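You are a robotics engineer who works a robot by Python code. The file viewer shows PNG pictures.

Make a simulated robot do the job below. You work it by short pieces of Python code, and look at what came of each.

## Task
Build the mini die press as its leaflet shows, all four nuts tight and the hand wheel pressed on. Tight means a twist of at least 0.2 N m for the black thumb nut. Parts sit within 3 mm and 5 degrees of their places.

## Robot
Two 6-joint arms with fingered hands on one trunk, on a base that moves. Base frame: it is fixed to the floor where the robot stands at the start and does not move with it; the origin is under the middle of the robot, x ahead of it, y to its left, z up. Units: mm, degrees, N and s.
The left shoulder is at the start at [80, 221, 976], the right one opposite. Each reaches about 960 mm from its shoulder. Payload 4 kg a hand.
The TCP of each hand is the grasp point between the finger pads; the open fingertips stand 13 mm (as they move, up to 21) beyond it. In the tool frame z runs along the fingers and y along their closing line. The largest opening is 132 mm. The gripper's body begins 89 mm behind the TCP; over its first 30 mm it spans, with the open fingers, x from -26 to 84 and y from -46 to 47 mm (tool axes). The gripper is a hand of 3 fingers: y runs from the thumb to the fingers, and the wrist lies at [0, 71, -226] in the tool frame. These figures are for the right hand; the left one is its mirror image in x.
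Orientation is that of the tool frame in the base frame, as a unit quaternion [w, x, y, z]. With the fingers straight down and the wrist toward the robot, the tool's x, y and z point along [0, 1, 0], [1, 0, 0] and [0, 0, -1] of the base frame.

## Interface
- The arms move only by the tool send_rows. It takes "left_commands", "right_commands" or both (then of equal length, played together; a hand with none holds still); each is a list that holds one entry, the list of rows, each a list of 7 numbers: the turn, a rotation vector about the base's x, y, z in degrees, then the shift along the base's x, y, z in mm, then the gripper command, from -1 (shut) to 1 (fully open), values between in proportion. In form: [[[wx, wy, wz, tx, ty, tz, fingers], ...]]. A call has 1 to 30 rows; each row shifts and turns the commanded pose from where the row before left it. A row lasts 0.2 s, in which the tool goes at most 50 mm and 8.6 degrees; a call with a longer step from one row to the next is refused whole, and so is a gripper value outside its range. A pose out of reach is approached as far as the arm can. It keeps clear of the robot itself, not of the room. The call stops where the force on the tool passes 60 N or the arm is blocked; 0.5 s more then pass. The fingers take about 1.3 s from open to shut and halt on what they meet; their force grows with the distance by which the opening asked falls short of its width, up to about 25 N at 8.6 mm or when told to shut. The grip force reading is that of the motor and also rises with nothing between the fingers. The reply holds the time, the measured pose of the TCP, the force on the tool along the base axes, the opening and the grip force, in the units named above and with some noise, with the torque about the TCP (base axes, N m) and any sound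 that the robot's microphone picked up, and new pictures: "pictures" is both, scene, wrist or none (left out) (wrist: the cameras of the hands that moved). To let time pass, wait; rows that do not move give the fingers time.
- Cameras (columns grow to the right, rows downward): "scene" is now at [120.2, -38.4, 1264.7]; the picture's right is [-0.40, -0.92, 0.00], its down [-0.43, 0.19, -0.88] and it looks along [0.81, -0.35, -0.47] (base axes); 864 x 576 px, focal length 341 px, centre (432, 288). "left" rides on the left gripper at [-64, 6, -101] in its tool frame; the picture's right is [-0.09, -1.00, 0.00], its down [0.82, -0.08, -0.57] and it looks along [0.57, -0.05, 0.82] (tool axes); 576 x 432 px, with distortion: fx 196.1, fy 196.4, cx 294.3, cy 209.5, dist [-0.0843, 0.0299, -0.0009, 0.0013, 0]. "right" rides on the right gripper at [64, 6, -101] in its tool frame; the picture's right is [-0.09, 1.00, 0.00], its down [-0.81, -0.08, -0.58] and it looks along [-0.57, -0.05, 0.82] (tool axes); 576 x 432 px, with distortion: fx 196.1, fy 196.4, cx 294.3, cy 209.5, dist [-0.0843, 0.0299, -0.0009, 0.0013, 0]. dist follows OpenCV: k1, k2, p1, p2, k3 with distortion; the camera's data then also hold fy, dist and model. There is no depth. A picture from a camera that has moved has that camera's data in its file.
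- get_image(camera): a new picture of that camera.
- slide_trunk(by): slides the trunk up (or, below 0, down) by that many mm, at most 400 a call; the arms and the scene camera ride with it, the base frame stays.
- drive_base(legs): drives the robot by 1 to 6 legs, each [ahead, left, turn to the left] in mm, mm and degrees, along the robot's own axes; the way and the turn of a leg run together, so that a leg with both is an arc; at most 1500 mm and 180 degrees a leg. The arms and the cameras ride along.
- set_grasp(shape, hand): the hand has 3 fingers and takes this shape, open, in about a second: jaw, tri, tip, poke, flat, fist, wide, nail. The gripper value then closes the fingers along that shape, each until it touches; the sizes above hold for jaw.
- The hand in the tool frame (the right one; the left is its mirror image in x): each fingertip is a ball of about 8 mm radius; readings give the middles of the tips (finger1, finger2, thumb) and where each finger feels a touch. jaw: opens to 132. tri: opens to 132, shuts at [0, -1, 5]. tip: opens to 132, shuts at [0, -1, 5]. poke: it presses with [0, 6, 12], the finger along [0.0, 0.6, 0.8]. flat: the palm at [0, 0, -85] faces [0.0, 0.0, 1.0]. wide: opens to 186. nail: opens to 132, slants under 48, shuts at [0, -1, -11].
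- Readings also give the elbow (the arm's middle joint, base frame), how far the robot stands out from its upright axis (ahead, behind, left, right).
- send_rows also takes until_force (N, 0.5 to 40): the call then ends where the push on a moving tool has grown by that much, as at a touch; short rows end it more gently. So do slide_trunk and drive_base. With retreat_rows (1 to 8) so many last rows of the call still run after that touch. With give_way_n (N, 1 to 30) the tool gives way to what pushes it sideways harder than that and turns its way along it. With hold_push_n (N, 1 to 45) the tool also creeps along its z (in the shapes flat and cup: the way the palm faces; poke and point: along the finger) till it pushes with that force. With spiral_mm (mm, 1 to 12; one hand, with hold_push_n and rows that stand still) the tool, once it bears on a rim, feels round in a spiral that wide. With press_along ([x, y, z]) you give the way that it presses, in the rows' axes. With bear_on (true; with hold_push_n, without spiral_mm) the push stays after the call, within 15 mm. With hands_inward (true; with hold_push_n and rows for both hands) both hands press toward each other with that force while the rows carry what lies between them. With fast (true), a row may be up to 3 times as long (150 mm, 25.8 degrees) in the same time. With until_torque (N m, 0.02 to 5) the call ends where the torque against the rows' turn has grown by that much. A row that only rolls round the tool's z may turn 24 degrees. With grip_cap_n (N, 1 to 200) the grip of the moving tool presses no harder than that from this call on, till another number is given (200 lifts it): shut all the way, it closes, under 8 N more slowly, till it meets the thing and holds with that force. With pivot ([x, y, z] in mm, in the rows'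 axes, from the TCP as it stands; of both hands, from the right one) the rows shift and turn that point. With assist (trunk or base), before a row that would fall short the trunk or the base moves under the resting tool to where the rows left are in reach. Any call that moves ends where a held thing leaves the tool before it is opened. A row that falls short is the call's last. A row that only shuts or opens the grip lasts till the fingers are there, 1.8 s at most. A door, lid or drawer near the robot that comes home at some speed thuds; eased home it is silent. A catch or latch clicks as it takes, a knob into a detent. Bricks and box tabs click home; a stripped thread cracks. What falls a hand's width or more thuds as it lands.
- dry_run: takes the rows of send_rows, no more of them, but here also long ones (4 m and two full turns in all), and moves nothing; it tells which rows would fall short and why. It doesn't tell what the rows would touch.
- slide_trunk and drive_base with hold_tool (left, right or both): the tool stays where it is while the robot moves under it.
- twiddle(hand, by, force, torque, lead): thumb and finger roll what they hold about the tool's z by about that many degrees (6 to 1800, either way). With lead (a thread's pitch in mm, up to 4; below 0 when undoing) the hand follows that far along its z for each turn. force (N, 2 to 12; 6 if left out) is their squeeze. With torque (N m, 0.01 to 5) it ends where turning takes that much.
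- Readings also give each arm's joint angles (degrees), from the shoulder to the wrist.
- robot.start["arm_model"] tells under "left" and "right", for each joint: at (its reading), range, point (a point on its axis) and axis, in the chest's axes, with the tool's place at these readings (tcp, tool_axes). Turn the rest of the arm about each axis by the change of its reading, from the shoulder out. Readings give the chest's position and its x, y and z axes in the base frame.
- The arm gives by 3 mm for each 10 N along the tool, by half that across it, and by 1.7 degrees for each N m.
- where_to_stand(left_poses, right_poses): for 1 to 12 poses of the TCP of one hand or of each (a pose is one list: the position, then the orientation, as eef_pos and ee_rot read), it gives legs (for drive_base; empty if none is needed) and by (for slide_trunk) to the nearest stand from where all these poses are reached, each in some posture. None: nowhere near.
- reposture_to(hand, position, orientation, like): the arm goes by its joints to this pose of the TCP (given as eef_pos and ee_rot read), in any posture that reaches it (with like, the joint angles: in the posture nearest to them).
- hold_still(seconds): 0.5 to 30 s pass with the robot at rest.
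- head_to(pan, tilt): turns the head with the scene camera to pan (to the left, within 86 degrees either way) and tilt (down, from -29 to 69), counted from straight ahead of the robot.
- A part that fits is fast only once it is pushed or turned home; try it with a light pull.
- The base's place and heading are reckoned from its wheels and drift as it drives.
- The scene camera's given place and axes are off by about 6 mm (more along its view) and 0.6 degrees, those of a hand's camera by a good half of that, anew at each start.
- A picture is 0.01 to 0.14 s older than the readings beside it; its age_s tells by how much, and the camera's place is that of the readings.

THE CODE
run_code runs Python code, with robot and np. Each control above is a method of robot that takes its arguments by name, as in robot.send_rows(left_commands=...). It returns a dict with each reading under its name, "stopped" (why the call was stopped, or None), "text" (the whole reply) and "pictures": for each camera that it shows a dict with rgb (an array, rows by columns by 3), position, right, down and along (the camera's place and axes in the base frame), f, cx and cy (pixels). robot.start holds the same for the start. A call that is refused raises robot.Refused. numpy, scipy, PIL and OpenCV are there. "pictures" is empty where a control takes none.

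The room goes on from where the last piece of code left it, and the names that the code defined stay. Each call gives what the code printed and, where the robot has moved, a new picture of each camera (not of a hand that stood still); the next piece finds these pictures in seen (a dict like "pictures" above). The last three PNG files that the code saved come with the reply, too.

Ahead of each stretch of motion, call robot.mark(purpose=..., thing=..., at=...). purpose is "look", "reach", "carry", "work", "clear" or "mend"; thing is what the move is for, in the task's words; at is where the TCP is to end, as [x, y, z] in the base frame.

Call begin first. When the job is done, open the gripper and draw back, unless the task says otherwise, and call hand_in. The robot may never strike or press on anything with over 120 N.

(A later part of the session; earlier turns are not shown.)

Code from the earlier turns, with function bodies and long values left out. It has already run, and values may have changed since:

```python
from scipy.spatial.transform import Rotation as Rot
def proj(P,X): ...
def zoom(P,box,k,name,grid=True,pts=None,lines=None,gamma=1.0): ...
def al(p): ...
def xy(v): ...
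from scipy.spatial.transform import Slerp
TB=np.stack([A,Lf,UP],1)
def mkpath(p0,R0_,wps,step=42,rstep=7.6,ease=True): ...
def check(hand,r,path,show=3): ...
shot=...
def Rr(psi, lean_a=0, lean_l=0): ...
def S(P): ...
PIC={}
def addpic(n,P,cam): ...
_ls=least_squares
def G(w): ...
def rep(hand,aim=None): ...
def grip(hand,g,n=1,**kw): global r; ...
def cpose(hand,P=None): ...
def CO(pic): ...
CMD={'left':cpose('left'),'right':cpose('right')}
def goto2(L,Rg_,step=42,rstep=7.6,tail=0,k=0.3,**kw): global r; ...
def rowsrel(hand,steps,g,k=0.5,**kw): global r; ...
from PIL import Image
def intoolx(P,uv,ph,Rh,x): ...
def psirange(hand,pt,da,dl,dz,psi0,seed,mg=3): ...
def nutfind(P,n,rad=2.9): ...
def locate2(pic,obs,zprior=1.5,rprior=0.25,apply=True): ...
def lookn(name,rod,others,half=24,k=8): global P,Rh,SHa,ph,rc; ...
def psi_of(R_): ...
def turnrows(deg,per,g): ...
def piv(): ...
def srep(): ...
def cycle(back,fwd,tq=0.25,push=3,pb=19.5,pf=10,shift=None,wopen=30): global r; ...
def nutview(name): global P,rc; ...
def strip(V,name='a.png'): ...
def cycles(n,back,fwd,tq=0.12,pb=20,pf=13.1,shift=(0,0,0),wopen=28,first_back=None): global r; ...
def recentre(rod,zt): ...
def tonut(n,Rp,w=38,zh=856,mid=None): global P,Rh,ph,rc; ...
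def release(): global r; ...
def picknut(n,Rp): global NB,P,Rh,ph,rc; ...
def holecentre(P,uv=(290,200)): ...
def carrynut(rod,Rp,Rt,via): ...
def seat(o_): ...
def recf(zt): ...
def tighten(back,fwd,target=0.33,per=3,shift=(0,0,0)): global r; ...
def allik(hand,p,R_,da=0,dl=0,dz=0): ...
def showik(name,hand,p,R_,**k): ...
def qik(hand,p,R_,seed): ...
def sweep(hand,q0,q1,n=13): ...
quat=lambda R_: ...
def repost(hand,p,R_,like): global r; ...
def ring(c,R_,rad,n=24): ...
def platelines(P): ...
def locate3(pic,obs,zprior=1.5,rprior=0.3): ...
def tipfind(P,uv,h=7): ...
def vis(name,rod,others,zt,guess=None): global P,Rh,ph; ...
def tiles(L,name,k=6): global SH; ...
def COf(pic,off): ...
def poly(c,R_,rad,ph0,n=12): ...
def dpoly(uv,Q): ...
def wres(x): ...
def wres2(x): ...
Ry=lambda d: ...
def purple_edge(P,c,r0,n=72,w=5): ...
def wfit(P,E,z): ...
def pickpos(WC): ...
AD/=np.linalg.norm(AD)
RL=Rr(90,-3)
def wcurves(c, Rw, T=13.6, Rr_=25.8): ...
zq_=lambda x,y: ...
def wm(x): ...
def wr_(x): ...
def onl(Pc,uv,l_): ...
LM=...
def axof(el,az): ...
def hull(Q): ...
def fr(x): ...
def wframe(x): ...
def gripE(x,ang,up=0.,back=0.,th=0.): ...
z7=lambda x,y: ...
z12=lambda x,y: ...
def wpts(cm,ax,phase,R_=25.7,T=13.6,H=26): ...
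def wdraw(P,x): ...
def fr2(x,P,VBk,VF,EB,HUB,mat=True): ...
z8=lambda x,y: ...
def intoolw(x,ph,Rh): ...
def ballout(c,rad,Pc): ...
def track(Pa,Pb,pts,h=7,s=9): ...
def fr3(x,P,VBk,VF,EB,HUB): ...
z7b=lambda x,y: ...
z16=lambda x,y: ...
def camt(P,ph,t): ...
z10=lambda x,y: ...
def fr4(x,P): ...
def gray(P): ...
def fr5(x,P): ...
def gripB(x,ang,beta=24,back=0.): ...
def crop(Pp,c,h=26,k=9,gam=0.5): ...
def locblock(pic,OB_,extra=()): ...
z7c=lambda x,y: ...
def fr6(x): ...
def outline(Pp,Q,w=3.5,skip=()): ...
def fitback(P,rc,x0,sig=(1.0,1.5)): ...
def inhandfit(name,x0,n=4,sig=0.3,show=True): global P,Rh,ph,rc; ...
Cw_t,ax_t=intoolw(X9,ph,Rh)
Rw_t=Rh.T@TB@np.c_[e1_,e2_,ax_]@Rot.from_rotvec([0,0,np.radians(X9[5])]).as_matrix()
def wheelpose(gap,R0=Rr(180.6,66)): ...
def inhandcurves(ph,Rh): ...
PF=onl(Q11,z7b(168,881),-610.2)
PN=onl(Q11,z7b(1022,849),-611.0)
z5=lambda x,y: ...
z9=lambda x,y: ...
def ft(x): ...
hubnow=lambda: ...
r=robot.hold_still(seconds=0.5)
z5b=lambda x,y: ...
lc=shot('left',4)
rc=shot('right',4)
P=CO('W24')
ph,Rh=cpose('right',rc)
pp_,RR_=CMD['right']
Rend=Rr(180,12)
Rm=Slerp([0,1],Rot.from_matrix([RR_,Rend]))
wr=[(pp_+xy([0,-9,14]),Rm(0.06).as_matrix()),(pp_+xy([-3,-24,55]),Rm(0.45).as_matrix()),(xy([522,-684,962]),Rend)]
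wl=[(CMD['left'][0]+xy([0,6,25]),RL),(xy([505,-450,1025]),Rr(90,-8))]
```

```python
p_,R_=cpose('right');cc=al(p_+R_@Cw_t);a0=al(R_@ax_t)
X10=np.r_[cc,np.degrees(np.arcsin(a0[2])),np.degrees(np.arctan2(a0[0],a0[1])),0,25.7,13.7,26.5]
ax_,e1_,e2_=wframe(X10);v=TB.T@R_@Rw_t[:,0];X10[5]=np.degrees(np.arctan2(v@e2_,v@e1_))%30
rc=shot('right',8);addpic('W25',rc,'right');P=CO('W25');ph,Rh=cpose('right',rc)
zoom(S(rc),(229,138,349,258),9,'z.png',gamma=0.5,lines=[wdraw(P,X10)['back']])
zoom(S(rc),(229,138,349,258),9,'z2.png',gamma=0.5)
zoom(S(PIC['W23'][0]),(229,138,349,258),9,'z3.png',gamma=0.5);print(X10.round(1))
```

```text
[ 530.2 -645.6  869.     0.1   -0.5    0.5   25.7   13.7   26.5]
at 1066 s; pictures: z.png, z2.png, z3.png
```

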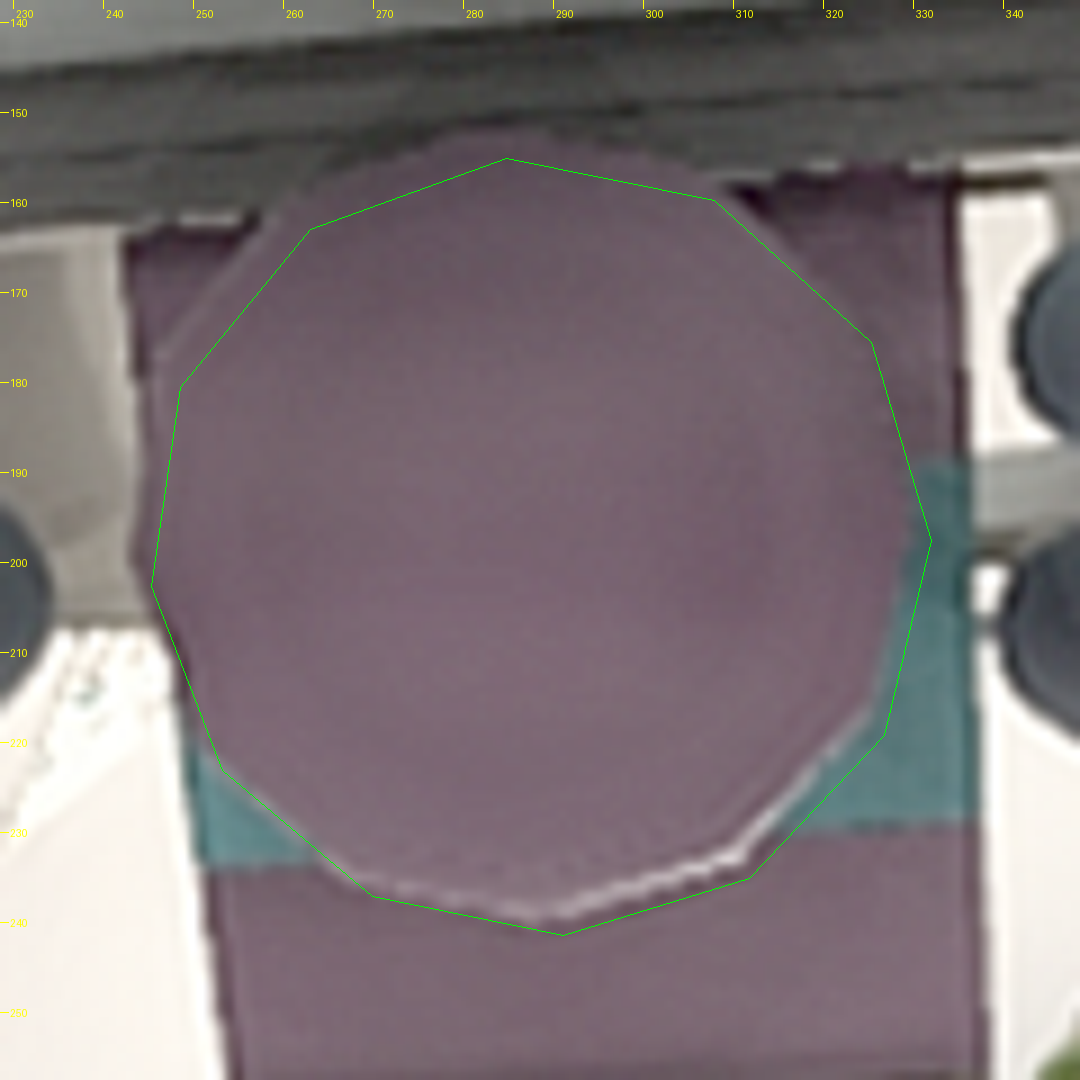

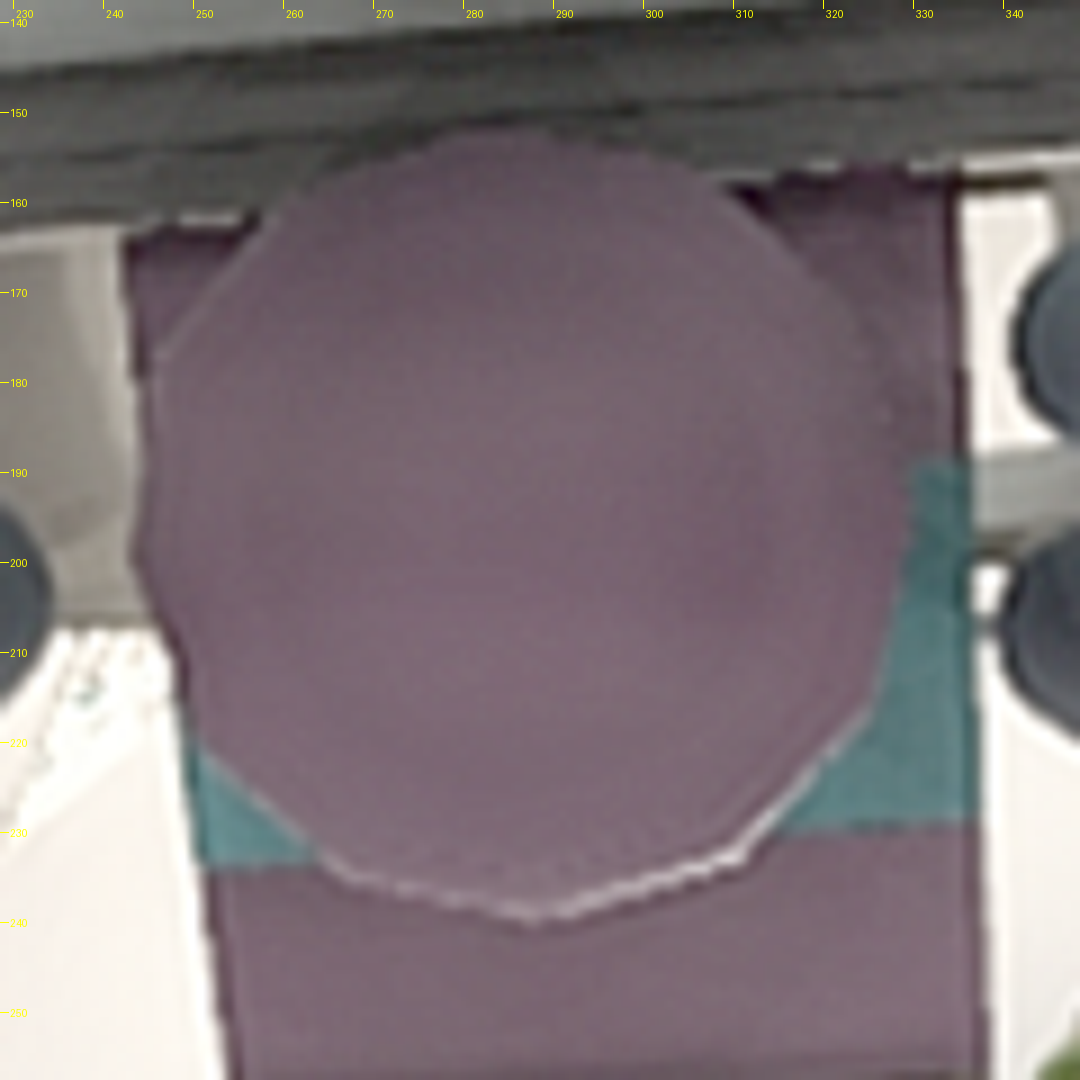

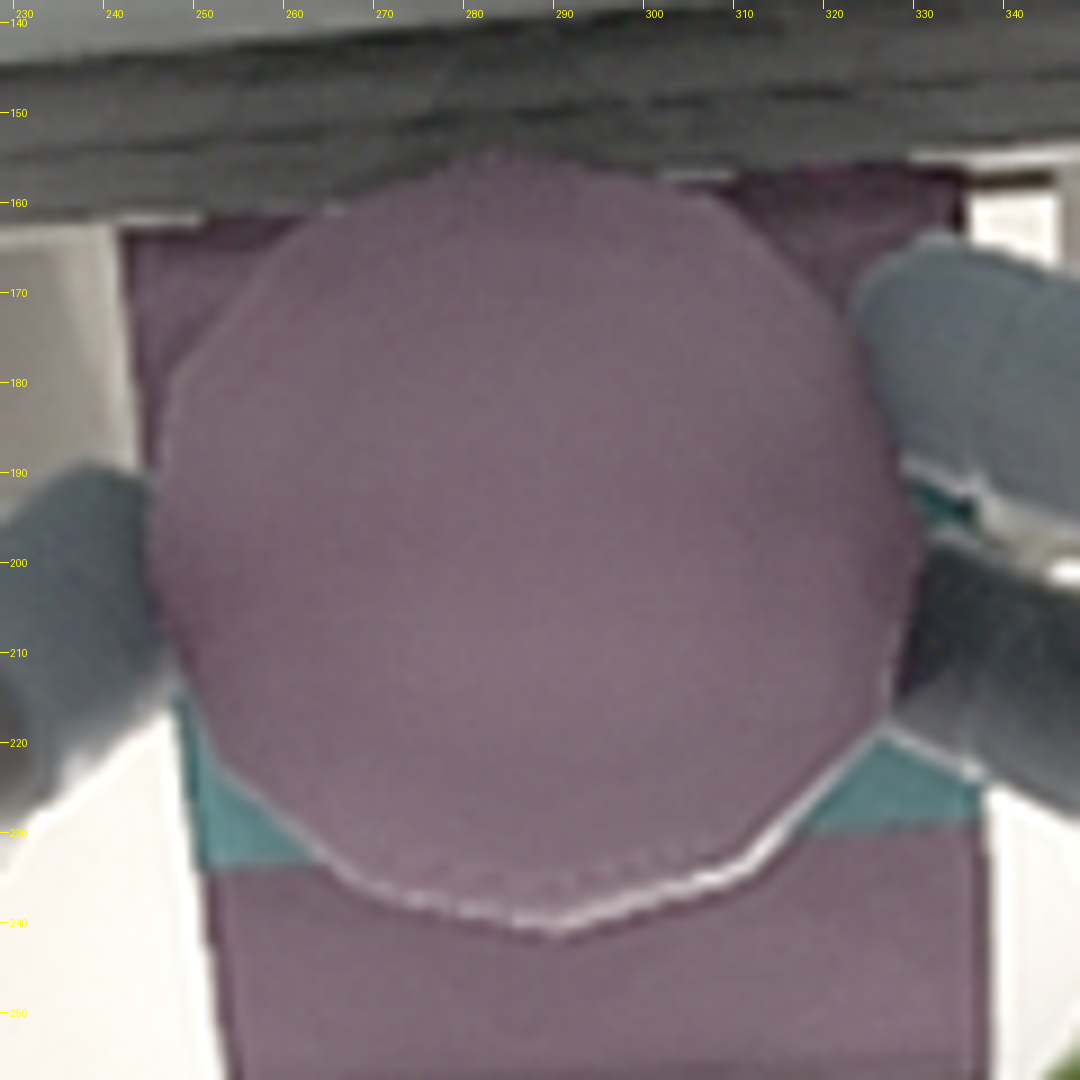

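```python
z9b=lambda x,y:np.array((229+x/9-.5,138+y/9-.5))
def fitv(P,V,x0):
    def f_(y):
        Q=wdraw(P,np.r_[y,x0[6:]])['back'];return np.r_[np.concatenate([(Q[np.linalg.norm(Q-v,axis=1).argmin()]-v)/0.6 for v in V]),(y[3]-x0[3])/1,(y[4]-x0[4])/1]
    return np.r_[_ls(f_,x0[:6],loss='soft_l1').x,x0[6:]]
Xa=fitv(P,[z9b(*v) for v in[(490,135),(290,205),(157,360),(130,565),(200,752),(350,882),(543,926),(738,868),(872,715),(915,522),(700,178)]],X10)
P23=CO('W23');p23,R23=cpose('right',PIC['W23'][0]);X23=X10.copy()
Xb=fitv(P23,[z9b(*v) for v in[(500,152),(300,222),(172,378),(145,578),(215,765),(365,892),(557,937),(750,878),(882,730),(928,540),(705,196)]],X23)
ca=intoolw(Xa,ph,Rh)[0];cb=intoolw(Xb,p23,R23)[0];print(ca.round(2),cb.round(2),Cw_t.round(2),'shift',al(Rh@(ca-cb)).round(2))
dv=Rh@(ca-cb);dv=dv*min(1,2.5/np.linalg.norm(dv))
robot.mark(purpose='mend',thing='hand wheel',at=(ph+dv).tolist())
r=robot.send_rows(right_commands=[[[0,0,0,*map(float,dv),G(56)],[0,0,0,0,0,0,G(56)],[0,0,0,0,0,0,-1]]],grip_cap_n=5);rep('right')
grip('right',-1,3,grip_cap_n=16);CMD['right']=cpose('right')
for t,u in zip(r['right_fingertips'],r['right_touch']): dd=np.array(u)-t;print('normal tilt %.0f'%np.degrees(np.arcsin(dd@ax_t/np.linalg.norm(dd))))
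rc=shot('right',6);addpic('W26',rc,'right');P=CO('W26');ph,Rh=cpose('right',rc)
zoom(S(rc),(229,138,349,258),9,'z.png',gamma=0.5,lines=[proj(P,inhandcurves(ph,Rh)[0])])
```

```text
[1.8 0.1 3.7] [0.6 0.7 3.8] [-0.1  1.   4.2] shift [ 0.7 -0.6 -1.1]
t 1067.2 right stopped:None F [0.7 0.6 0.1] T [-0.01, 0.0, 0.02] w 46.7 g 4.7 at [531.97, -650.26, 868.48]
  > right_touch: [[9.0, 26.1, 4.0], [-9.8, 26.1, 6.1], [1.6, -25.2, 3.6]]
t 1067.9 right stopped:None F [-0.9  0.  -0.3] T [-0.0, 0.02, -0.01] w 45.7 g 16.8 at [532.07, -650.29, 868.39]
  > right_touch: [[9.3, 27.1, 3.3], [-10.1, 26.3, 5.8], [1.1, -23.6, 4.1]]
  tips [[11.6, 31.3, 5.6], [-11.9, 32.0, 4.9], [-0.6, -30.3, 2.7]]
normal tilt -13
normal tilt 0
normal tilt 5
at 1068 s; pictures: scene, right, z.png
```

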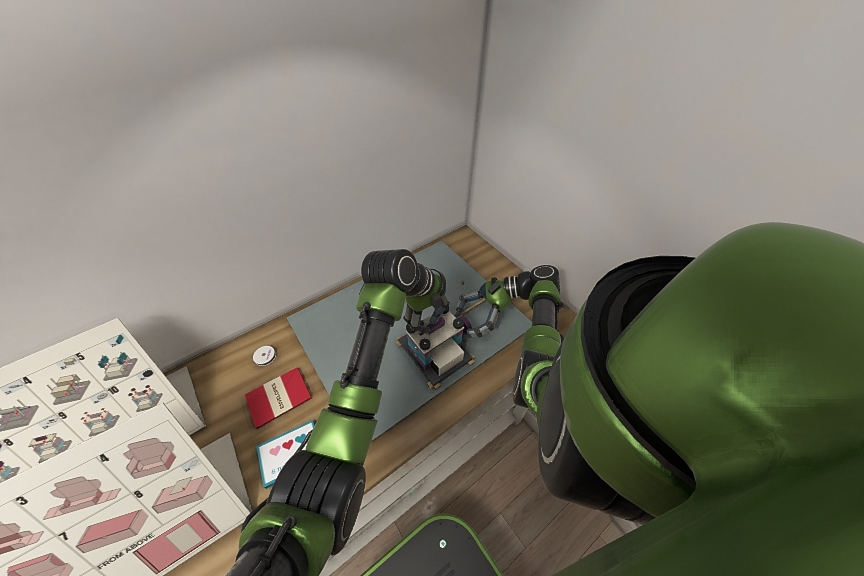

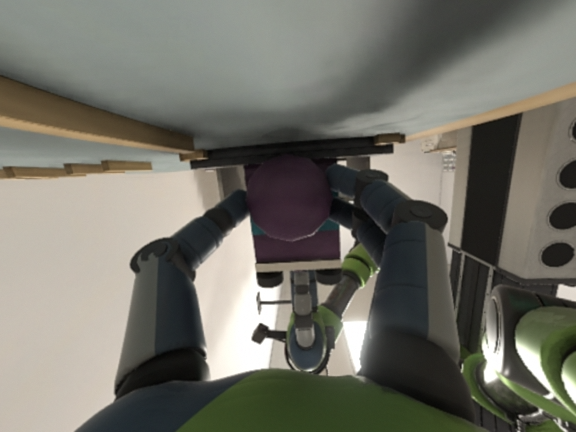

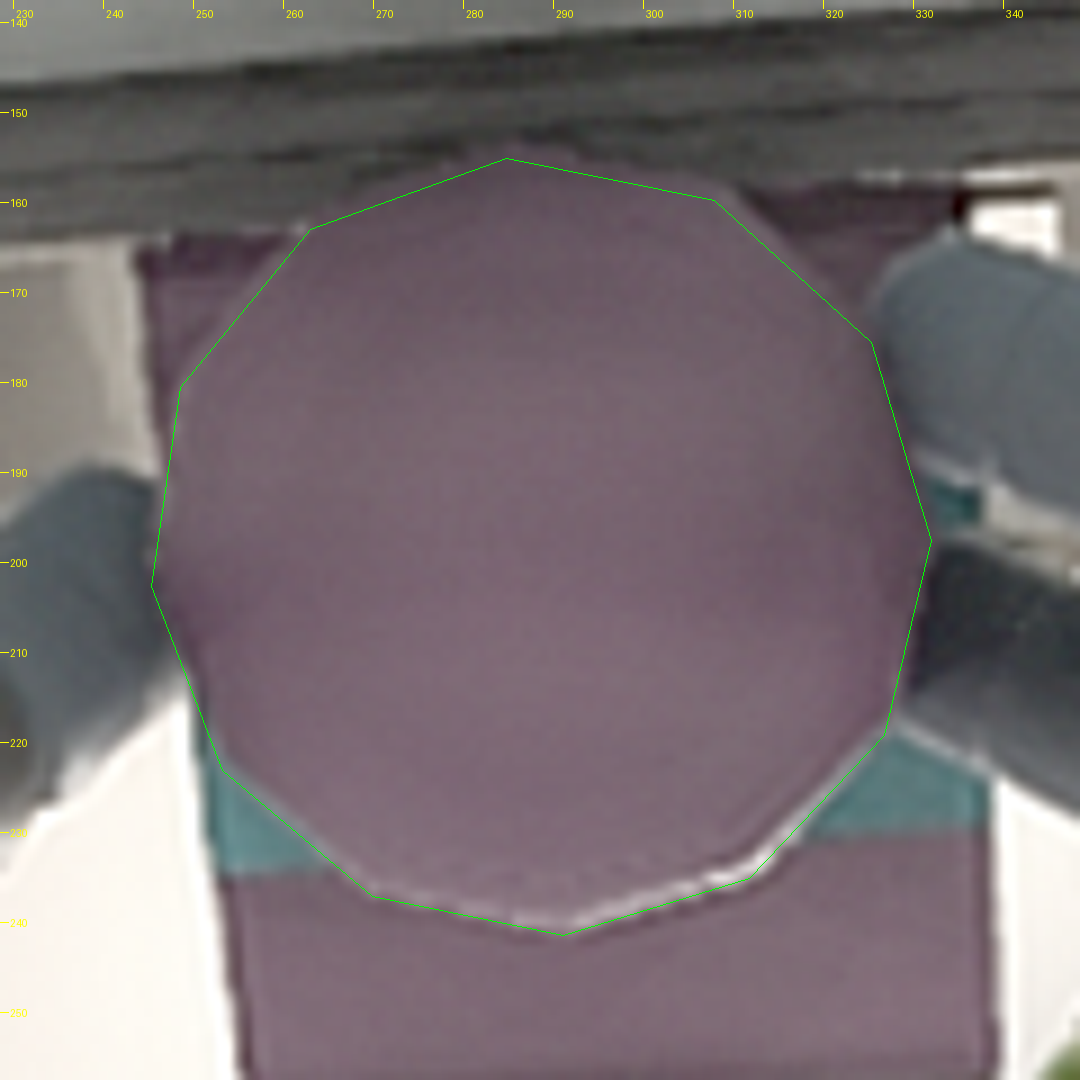

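```python
robot.mark(purpose='mend',thing='hand wheel',at=(cpose('right')[0]-xy(17*AD)).tolist())
p_seat=cpose('right')[0]
rowsrel('right',[-1.0*AD+[0,0,0.15]]*4+[-2.2*AD]*6,-1,k=1,until_force=3.5);print(al(cpose('right')[0]-p_seat).round(1),r['right_fingertips'])
rc=shot('right',4);addpic('W27',rc,'right');P=CO('W27');ph,Rh=cpose('right',rc)
zoom(S(rc),(184,120,404,340),5,'z.png',gamma=0.6,lines=[proj(P,inhandcurves(ph,Rh)[0])],pts=proj(P,[xy(v) for v in[LM['bf'],LM['bn'],PF,PN]]))
```

```text
t 1070.5 right stopped:None F [ 0.1 -0.1 -0.2] T [-0.04, 0.0, -0.06] w 45.7 g 15.7 at [531.62, -666.23, 868.45] err [-0.64, 1.26, -0.53] rot [-0.16, -0.0, 0.09]
  > right_touch: [[8.5, 27.7, 3.7], [-9.2, 25.7, 6.5], [0.9, -23.7, 3.7]]
[ -0.5 -15.9   0.1] [[11.6, 31.3, 5.6], [-11.9, 32.0, 4.9], [-0.6, -30.3, 2.7]]
at 1070 s; pictures: scene, right, z.png
```

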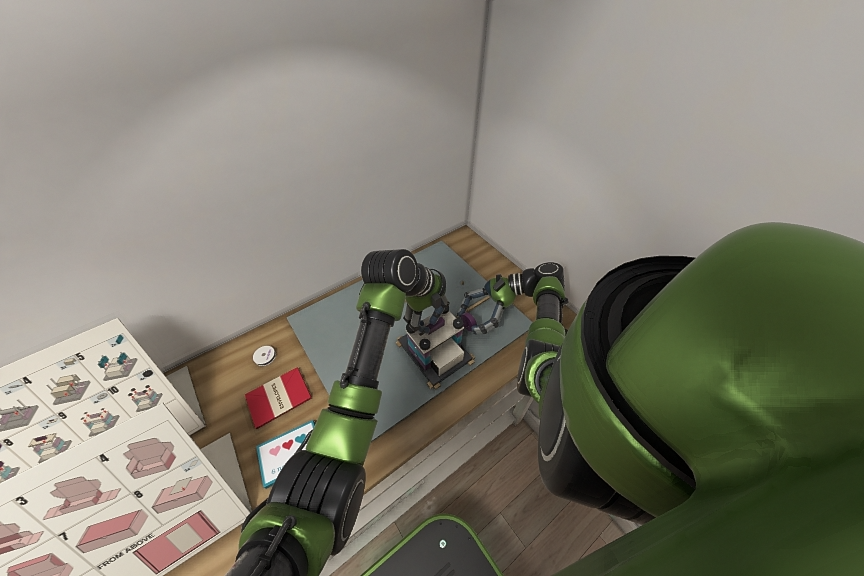

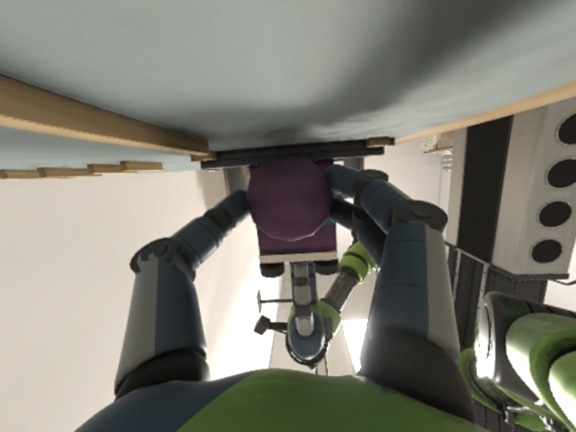

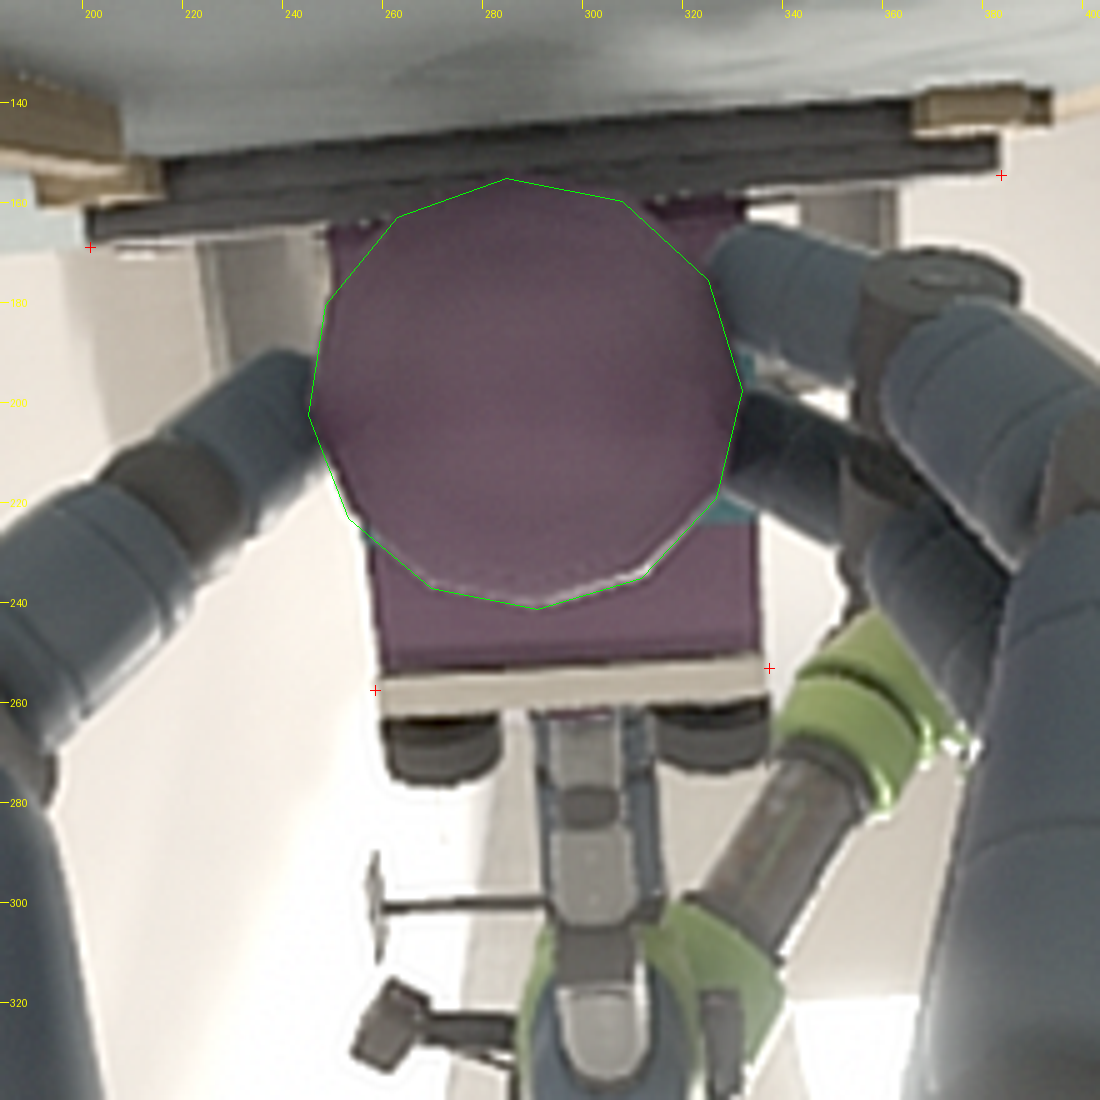

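```python
robot.mark(purpose='work',thing='hand wheel (press it on the roller axle)',at=(p_seat+xy(2*AD)).tolist())
rowsrel('right',[0.9*AD+[0.1,0,0.05]]*6+[1.6*AD]*6+[0.9*AD]*13,-1,k=1,until_force=6);print(al(cpose('right')[0]-p_seat).round(1),r['right_fingertips'])
rc=shot('right',4);addpic('W28',rc,'right');P=CO('W28');ph,Rh=cpose('right',rc)
zoom(S(rc),(174,110,414,330),5,'z.png',gamma=0.6,lines=[proj(P,inhandcurves(ph,Rh)[0])],pts=proj(P,[xy(v) for v in[LM['bf'],LM['bn'],PF,PN]]))
```

```text
t 1075.6 right stopped:stopped in row 23 (right hand): the force on the tool changed by as much as was asked; the commanded pose now lies on the row's line, as far along as the tool got F [ 0.  -3.6 -0.6] T [-0.04, 0.04, -0.05] w 45.7 g 15.8 at [532.96, -646.89, 870.66] err [1.03, -7.36, 1.91] rot [-0.09, -0.03, -0.14]
  > right_touch: [[9.0, 26.1, 4.0], [-8.5, 27.3, 5.4], [0.5, -24.3, 3.6]]
  > heard: snap
  > stopped in row 23 (right hand): the force on the tool changed by as much as was asked; the commanded pose now lies on the row's line, as far along as the tool got
[0.9 3.4 2.3] [[11.6, 31.3, 5.6], [-11.9, 32.0, 4.9], [-0.6, -30.3, 2.7]]
at 1076 s; pictures: scene, right, z.png
```

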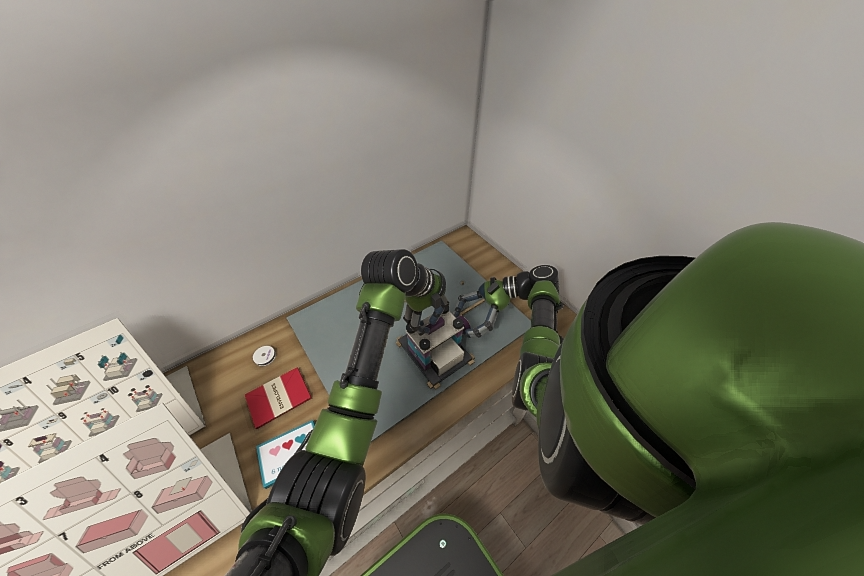

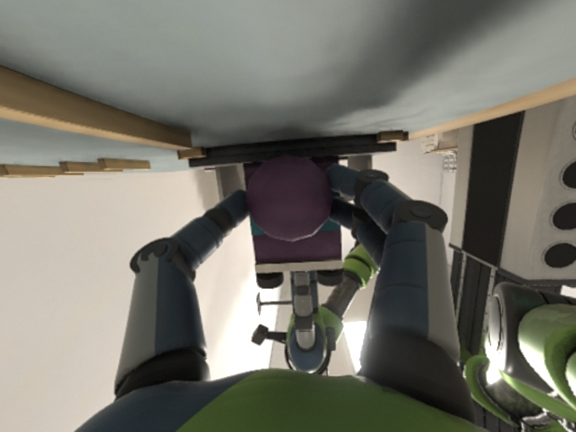

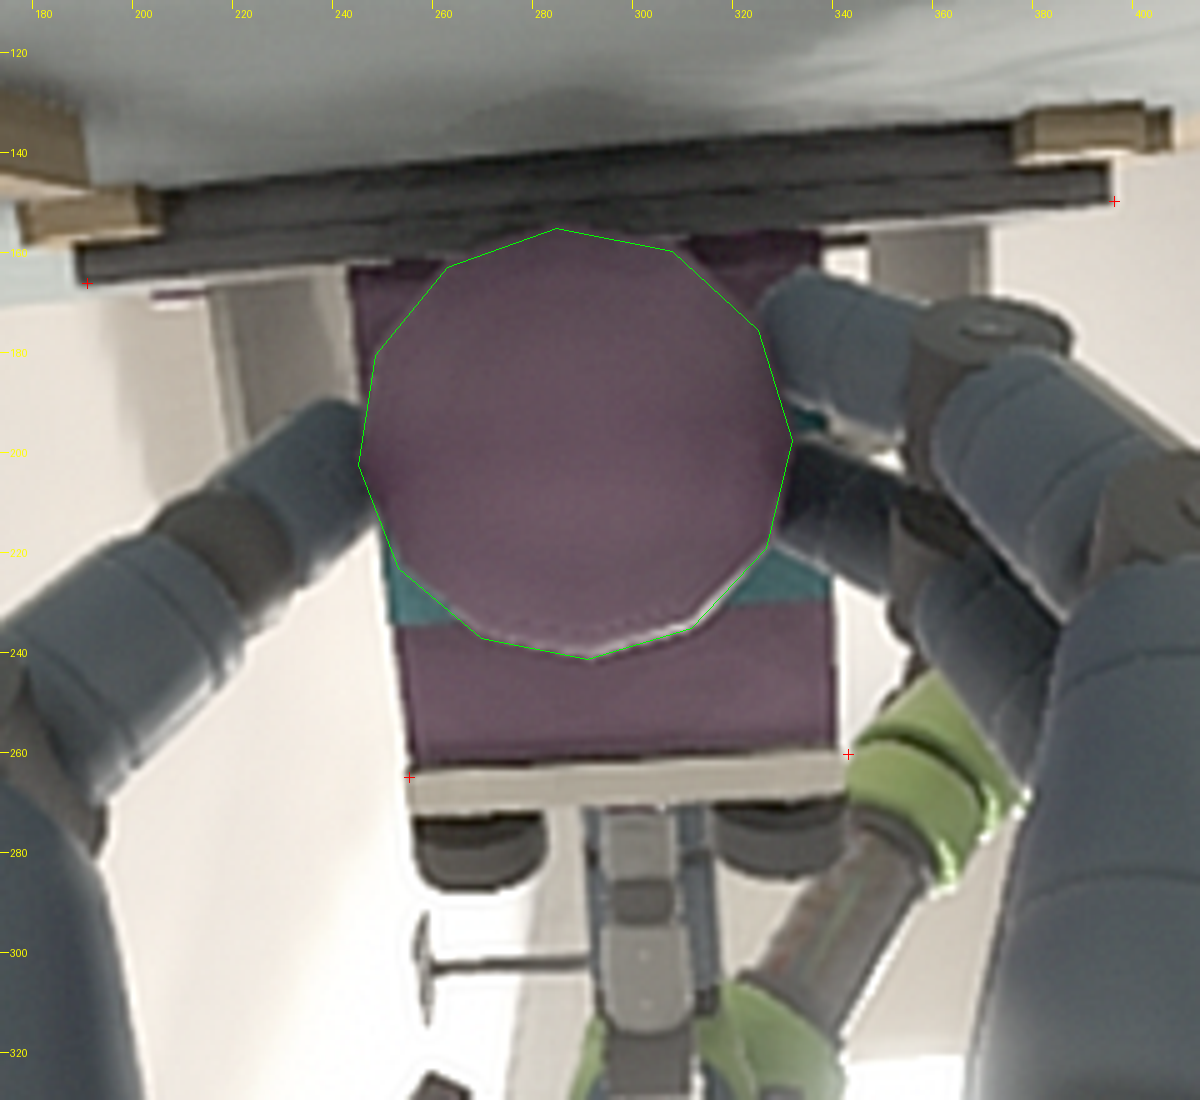

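```python
robot.mark(purpose='work',thing='hand wheel (light pull to check the fit)',at=(cpose('right')[0]-xy(2*AD)).tolist())
CMD['right']=cpose('right');p_home=cpose('right')[0]
rowsrel('right',[-1.6*AD,-1.5*AD,-1.2*AD,-0.9*AD,0*AD,0*AD,0*AD,0*AD],-1,k=0);print(al(cpose('right')[0]-p_home).round(1),'mean F',(TB.T@np.array(r['right_mean force'])).round(1))
rc=shot('right',4);addpic('W29',rc,'right');P=CO('W29');ph,Rh=cpose('right',rc)
zoom(S(rc),(174,110,414,330),5,'z.png',gamma=0.6,lines=[proj(P,inhandcurves(ph,Rh)[0])],pts=proj(P,[xy(v) for v in[LM['bf'],LM['bn'],PF,PN]]))
```

```text
t 1077.3 right stopped:None F [-0.6  6.2 -1.2] T [0.0, 0.0, -0.04] w 45.2 g 15.9 at [532.76, -649.82, 870.18] err [-0.25, 2.27, -0.49] rot [0.21, 0.08, 0.11]
  > right_touch: [[8.7, 27.2, 3.8], [-8.5, 26.1, 6.3], [1.5, -23.9, 3.6]]
[-0.2 -2.9 -0.5] mean F [-0.1  5.4 -1.3]
at 1077 s; pictures: scene, z.png
```

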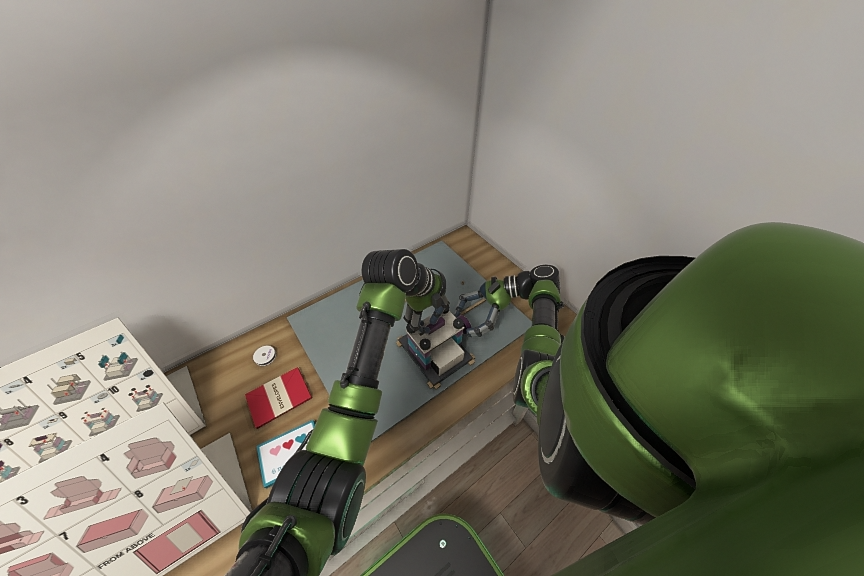

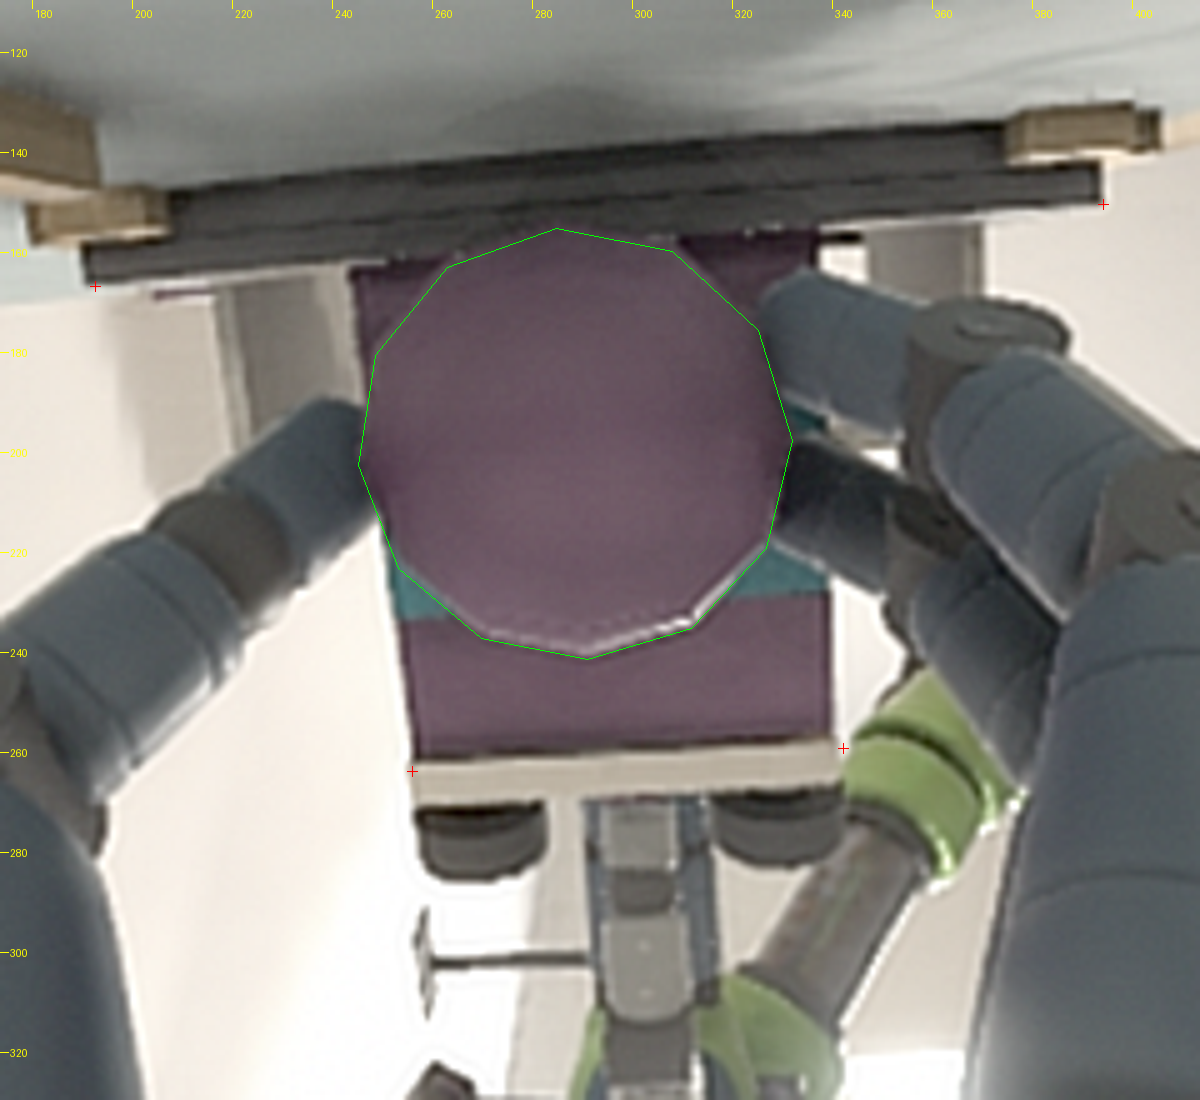

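```python
rowsrel('right',[2.0*AD,1.2*AD,0*AD],-1,k=0);print(al(cpose('right')[0]-p_home).round(1))
if 'heard' not in r['text']:
    robot.mark(purpose='clear',thing='hand wheel',at=xy([522,-684,962]).tolist())
    grip('right',G(68),1,grip_cap_n=200);print(r.get('right_touch'))
rc=shot('right',6);addpic('W30',rc,'right');P=CO('W30');ph,Rh=cpose('right',rc)
zoom(S(rc),(229,138,349,258),9,'z.png',gamma=0.5,lines=[proj(P,inhandcurves(ph,Rh)[0])])
```

```text
t 1078.0 right stopped:None F [-0.9  1.9  0.4] T [-0.0, 0.02, -0.01] w 45.2 g 15.6 at [532.87, -649.5, 870.0] err [-0.11, -0.61, -0.66] rot [0.06, 0.0, 0.0]
  > right_touch: [[8.9, 26.3, 3.6], [-9.6, 25.9, 6.0], [1.6, -24.4, 3.9]]
[-0.1 -2.6 -0.7]
t 1079.2 right stopped:None F [-1.1 -0.7 -0.4] T [-0.01, 0.01, 0.02] w 67.2 g 0.1 at [533.46, -648.75, 869.45]
  tips [[11.8, 42.1, 5.4], [-11.8, 41.6, 5.1], [0.2, -42.8, 3.8]]
None
at 1079 s; pictures: scene, right, z.png
```

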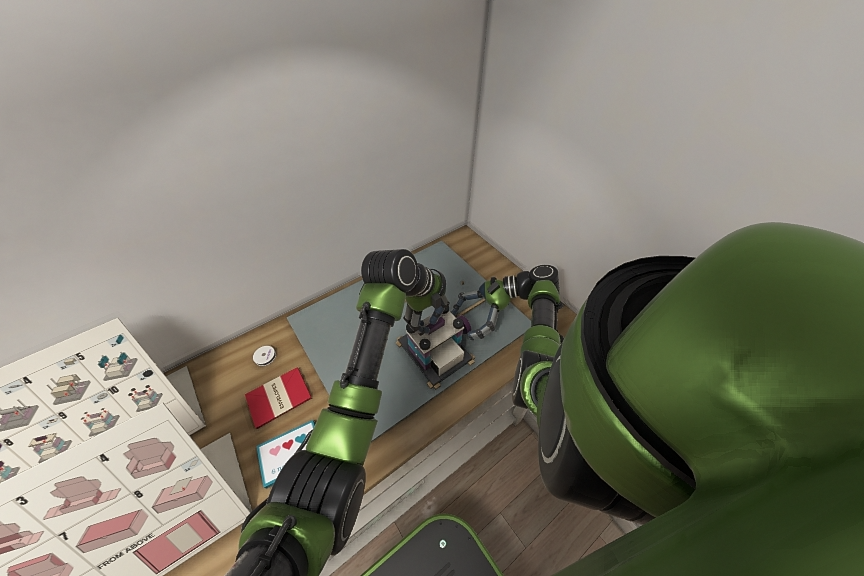

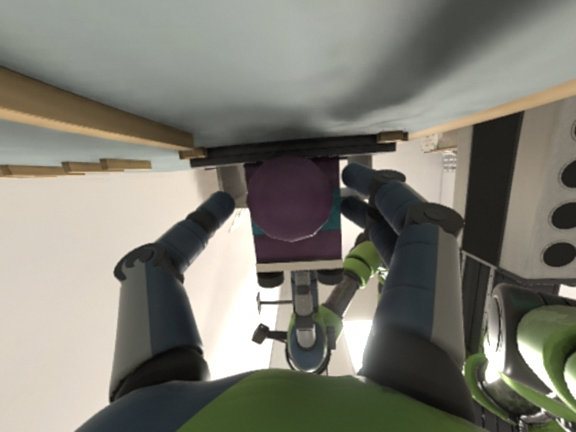

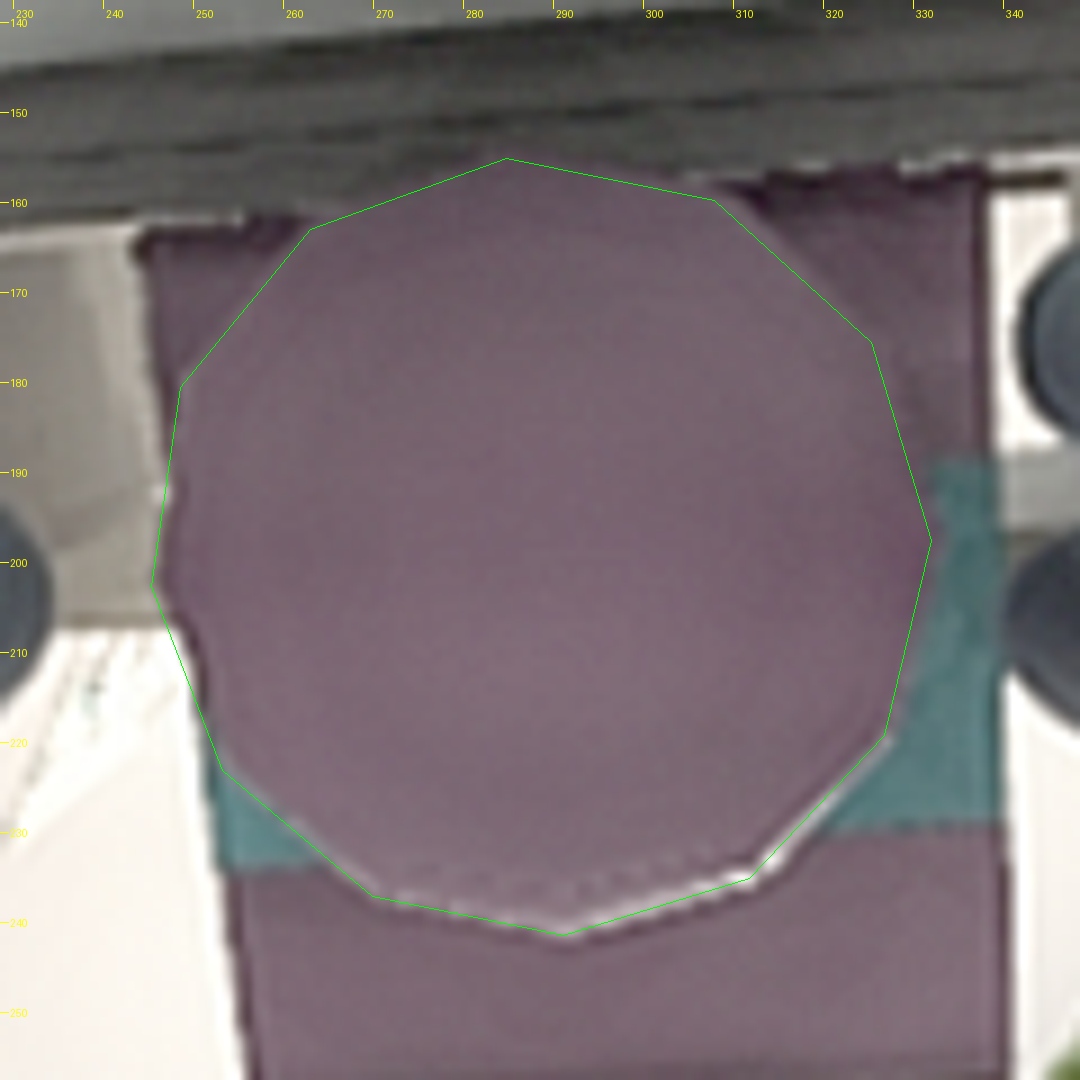

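```python
lc=shot('left',8);addpic('LW8',lc,'left')
CMD['right']=cpose('right');CMD['left']=cpose('left')
pp_,RR_=CMD['right'];Rend=Rr(180,10);Rm=Slerp([0,1],Rot.from_matrix([RR_,Rend]))
wr=[(pp_+xy([0,-9,14]),Rm(0.06).as_matrix()),(pp_+xy([-3,-26,55]),Rm(0.42).as_matrix()),(xy([522,-700,985]),Rend)]
wl=[(CMD['left'][0]+xy([0,6,28]),RL),(xy([505,-410,1040]),Rr(90,-8))]
robot.mark(purpose='clear',thing='die press',at=wr[-1][0].tolist())
goto2((wl,lambda t:G(10) if t<0.3 else G(10+100*(t-0.3)/0.7),0,22),(wr,lambda t:G(68) if t<0.4 else G(68+42*(t-0.4)/0.6),0,22),tail=2,k=1)
rc=shot('right',8);addpic('F1',rc,'right');P=CO('F1');lc=shot('left',8);addpic('F2',lc,'left');PL=CO('F2');sc=shot('scene',8)
zoom(S(rc),(200,90,400,300),5,'z.png',gamma=0.6)
zoom(S(lc),(320,70,500,230),6,'z2.png',gamma=0.7)
zoom(S(sc),(380,285,500,405),9,'z3.png',gamma=0.7)
```

```text
rows 9 min margin 21 max joint step 5
rows 9 min margin 15 max joint step 10
t 1081.7 left stopped:None F [0.6 1.  0.8] T [-0.01, 0.0, -0.02] w 110.6 g 0.1 at [503.86, -408.34, 1039.87] err [-1.14, 1.66, -0.13] rot [-0.12, 0.0, 0.08]
t 1081.7 right stopped:None F [-0.3 -0.3 -0.6] T [-0.0, 0.02, 0.0] w 112.0 g 0.0 at [519.5, -700.2, 986.06] err [-2.5, -0.2, 1.06] rot [0.23, 0.07, -0.26]
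at 1082 s; pictures: scene, right, left, z.png, z2.png, z3.png
```

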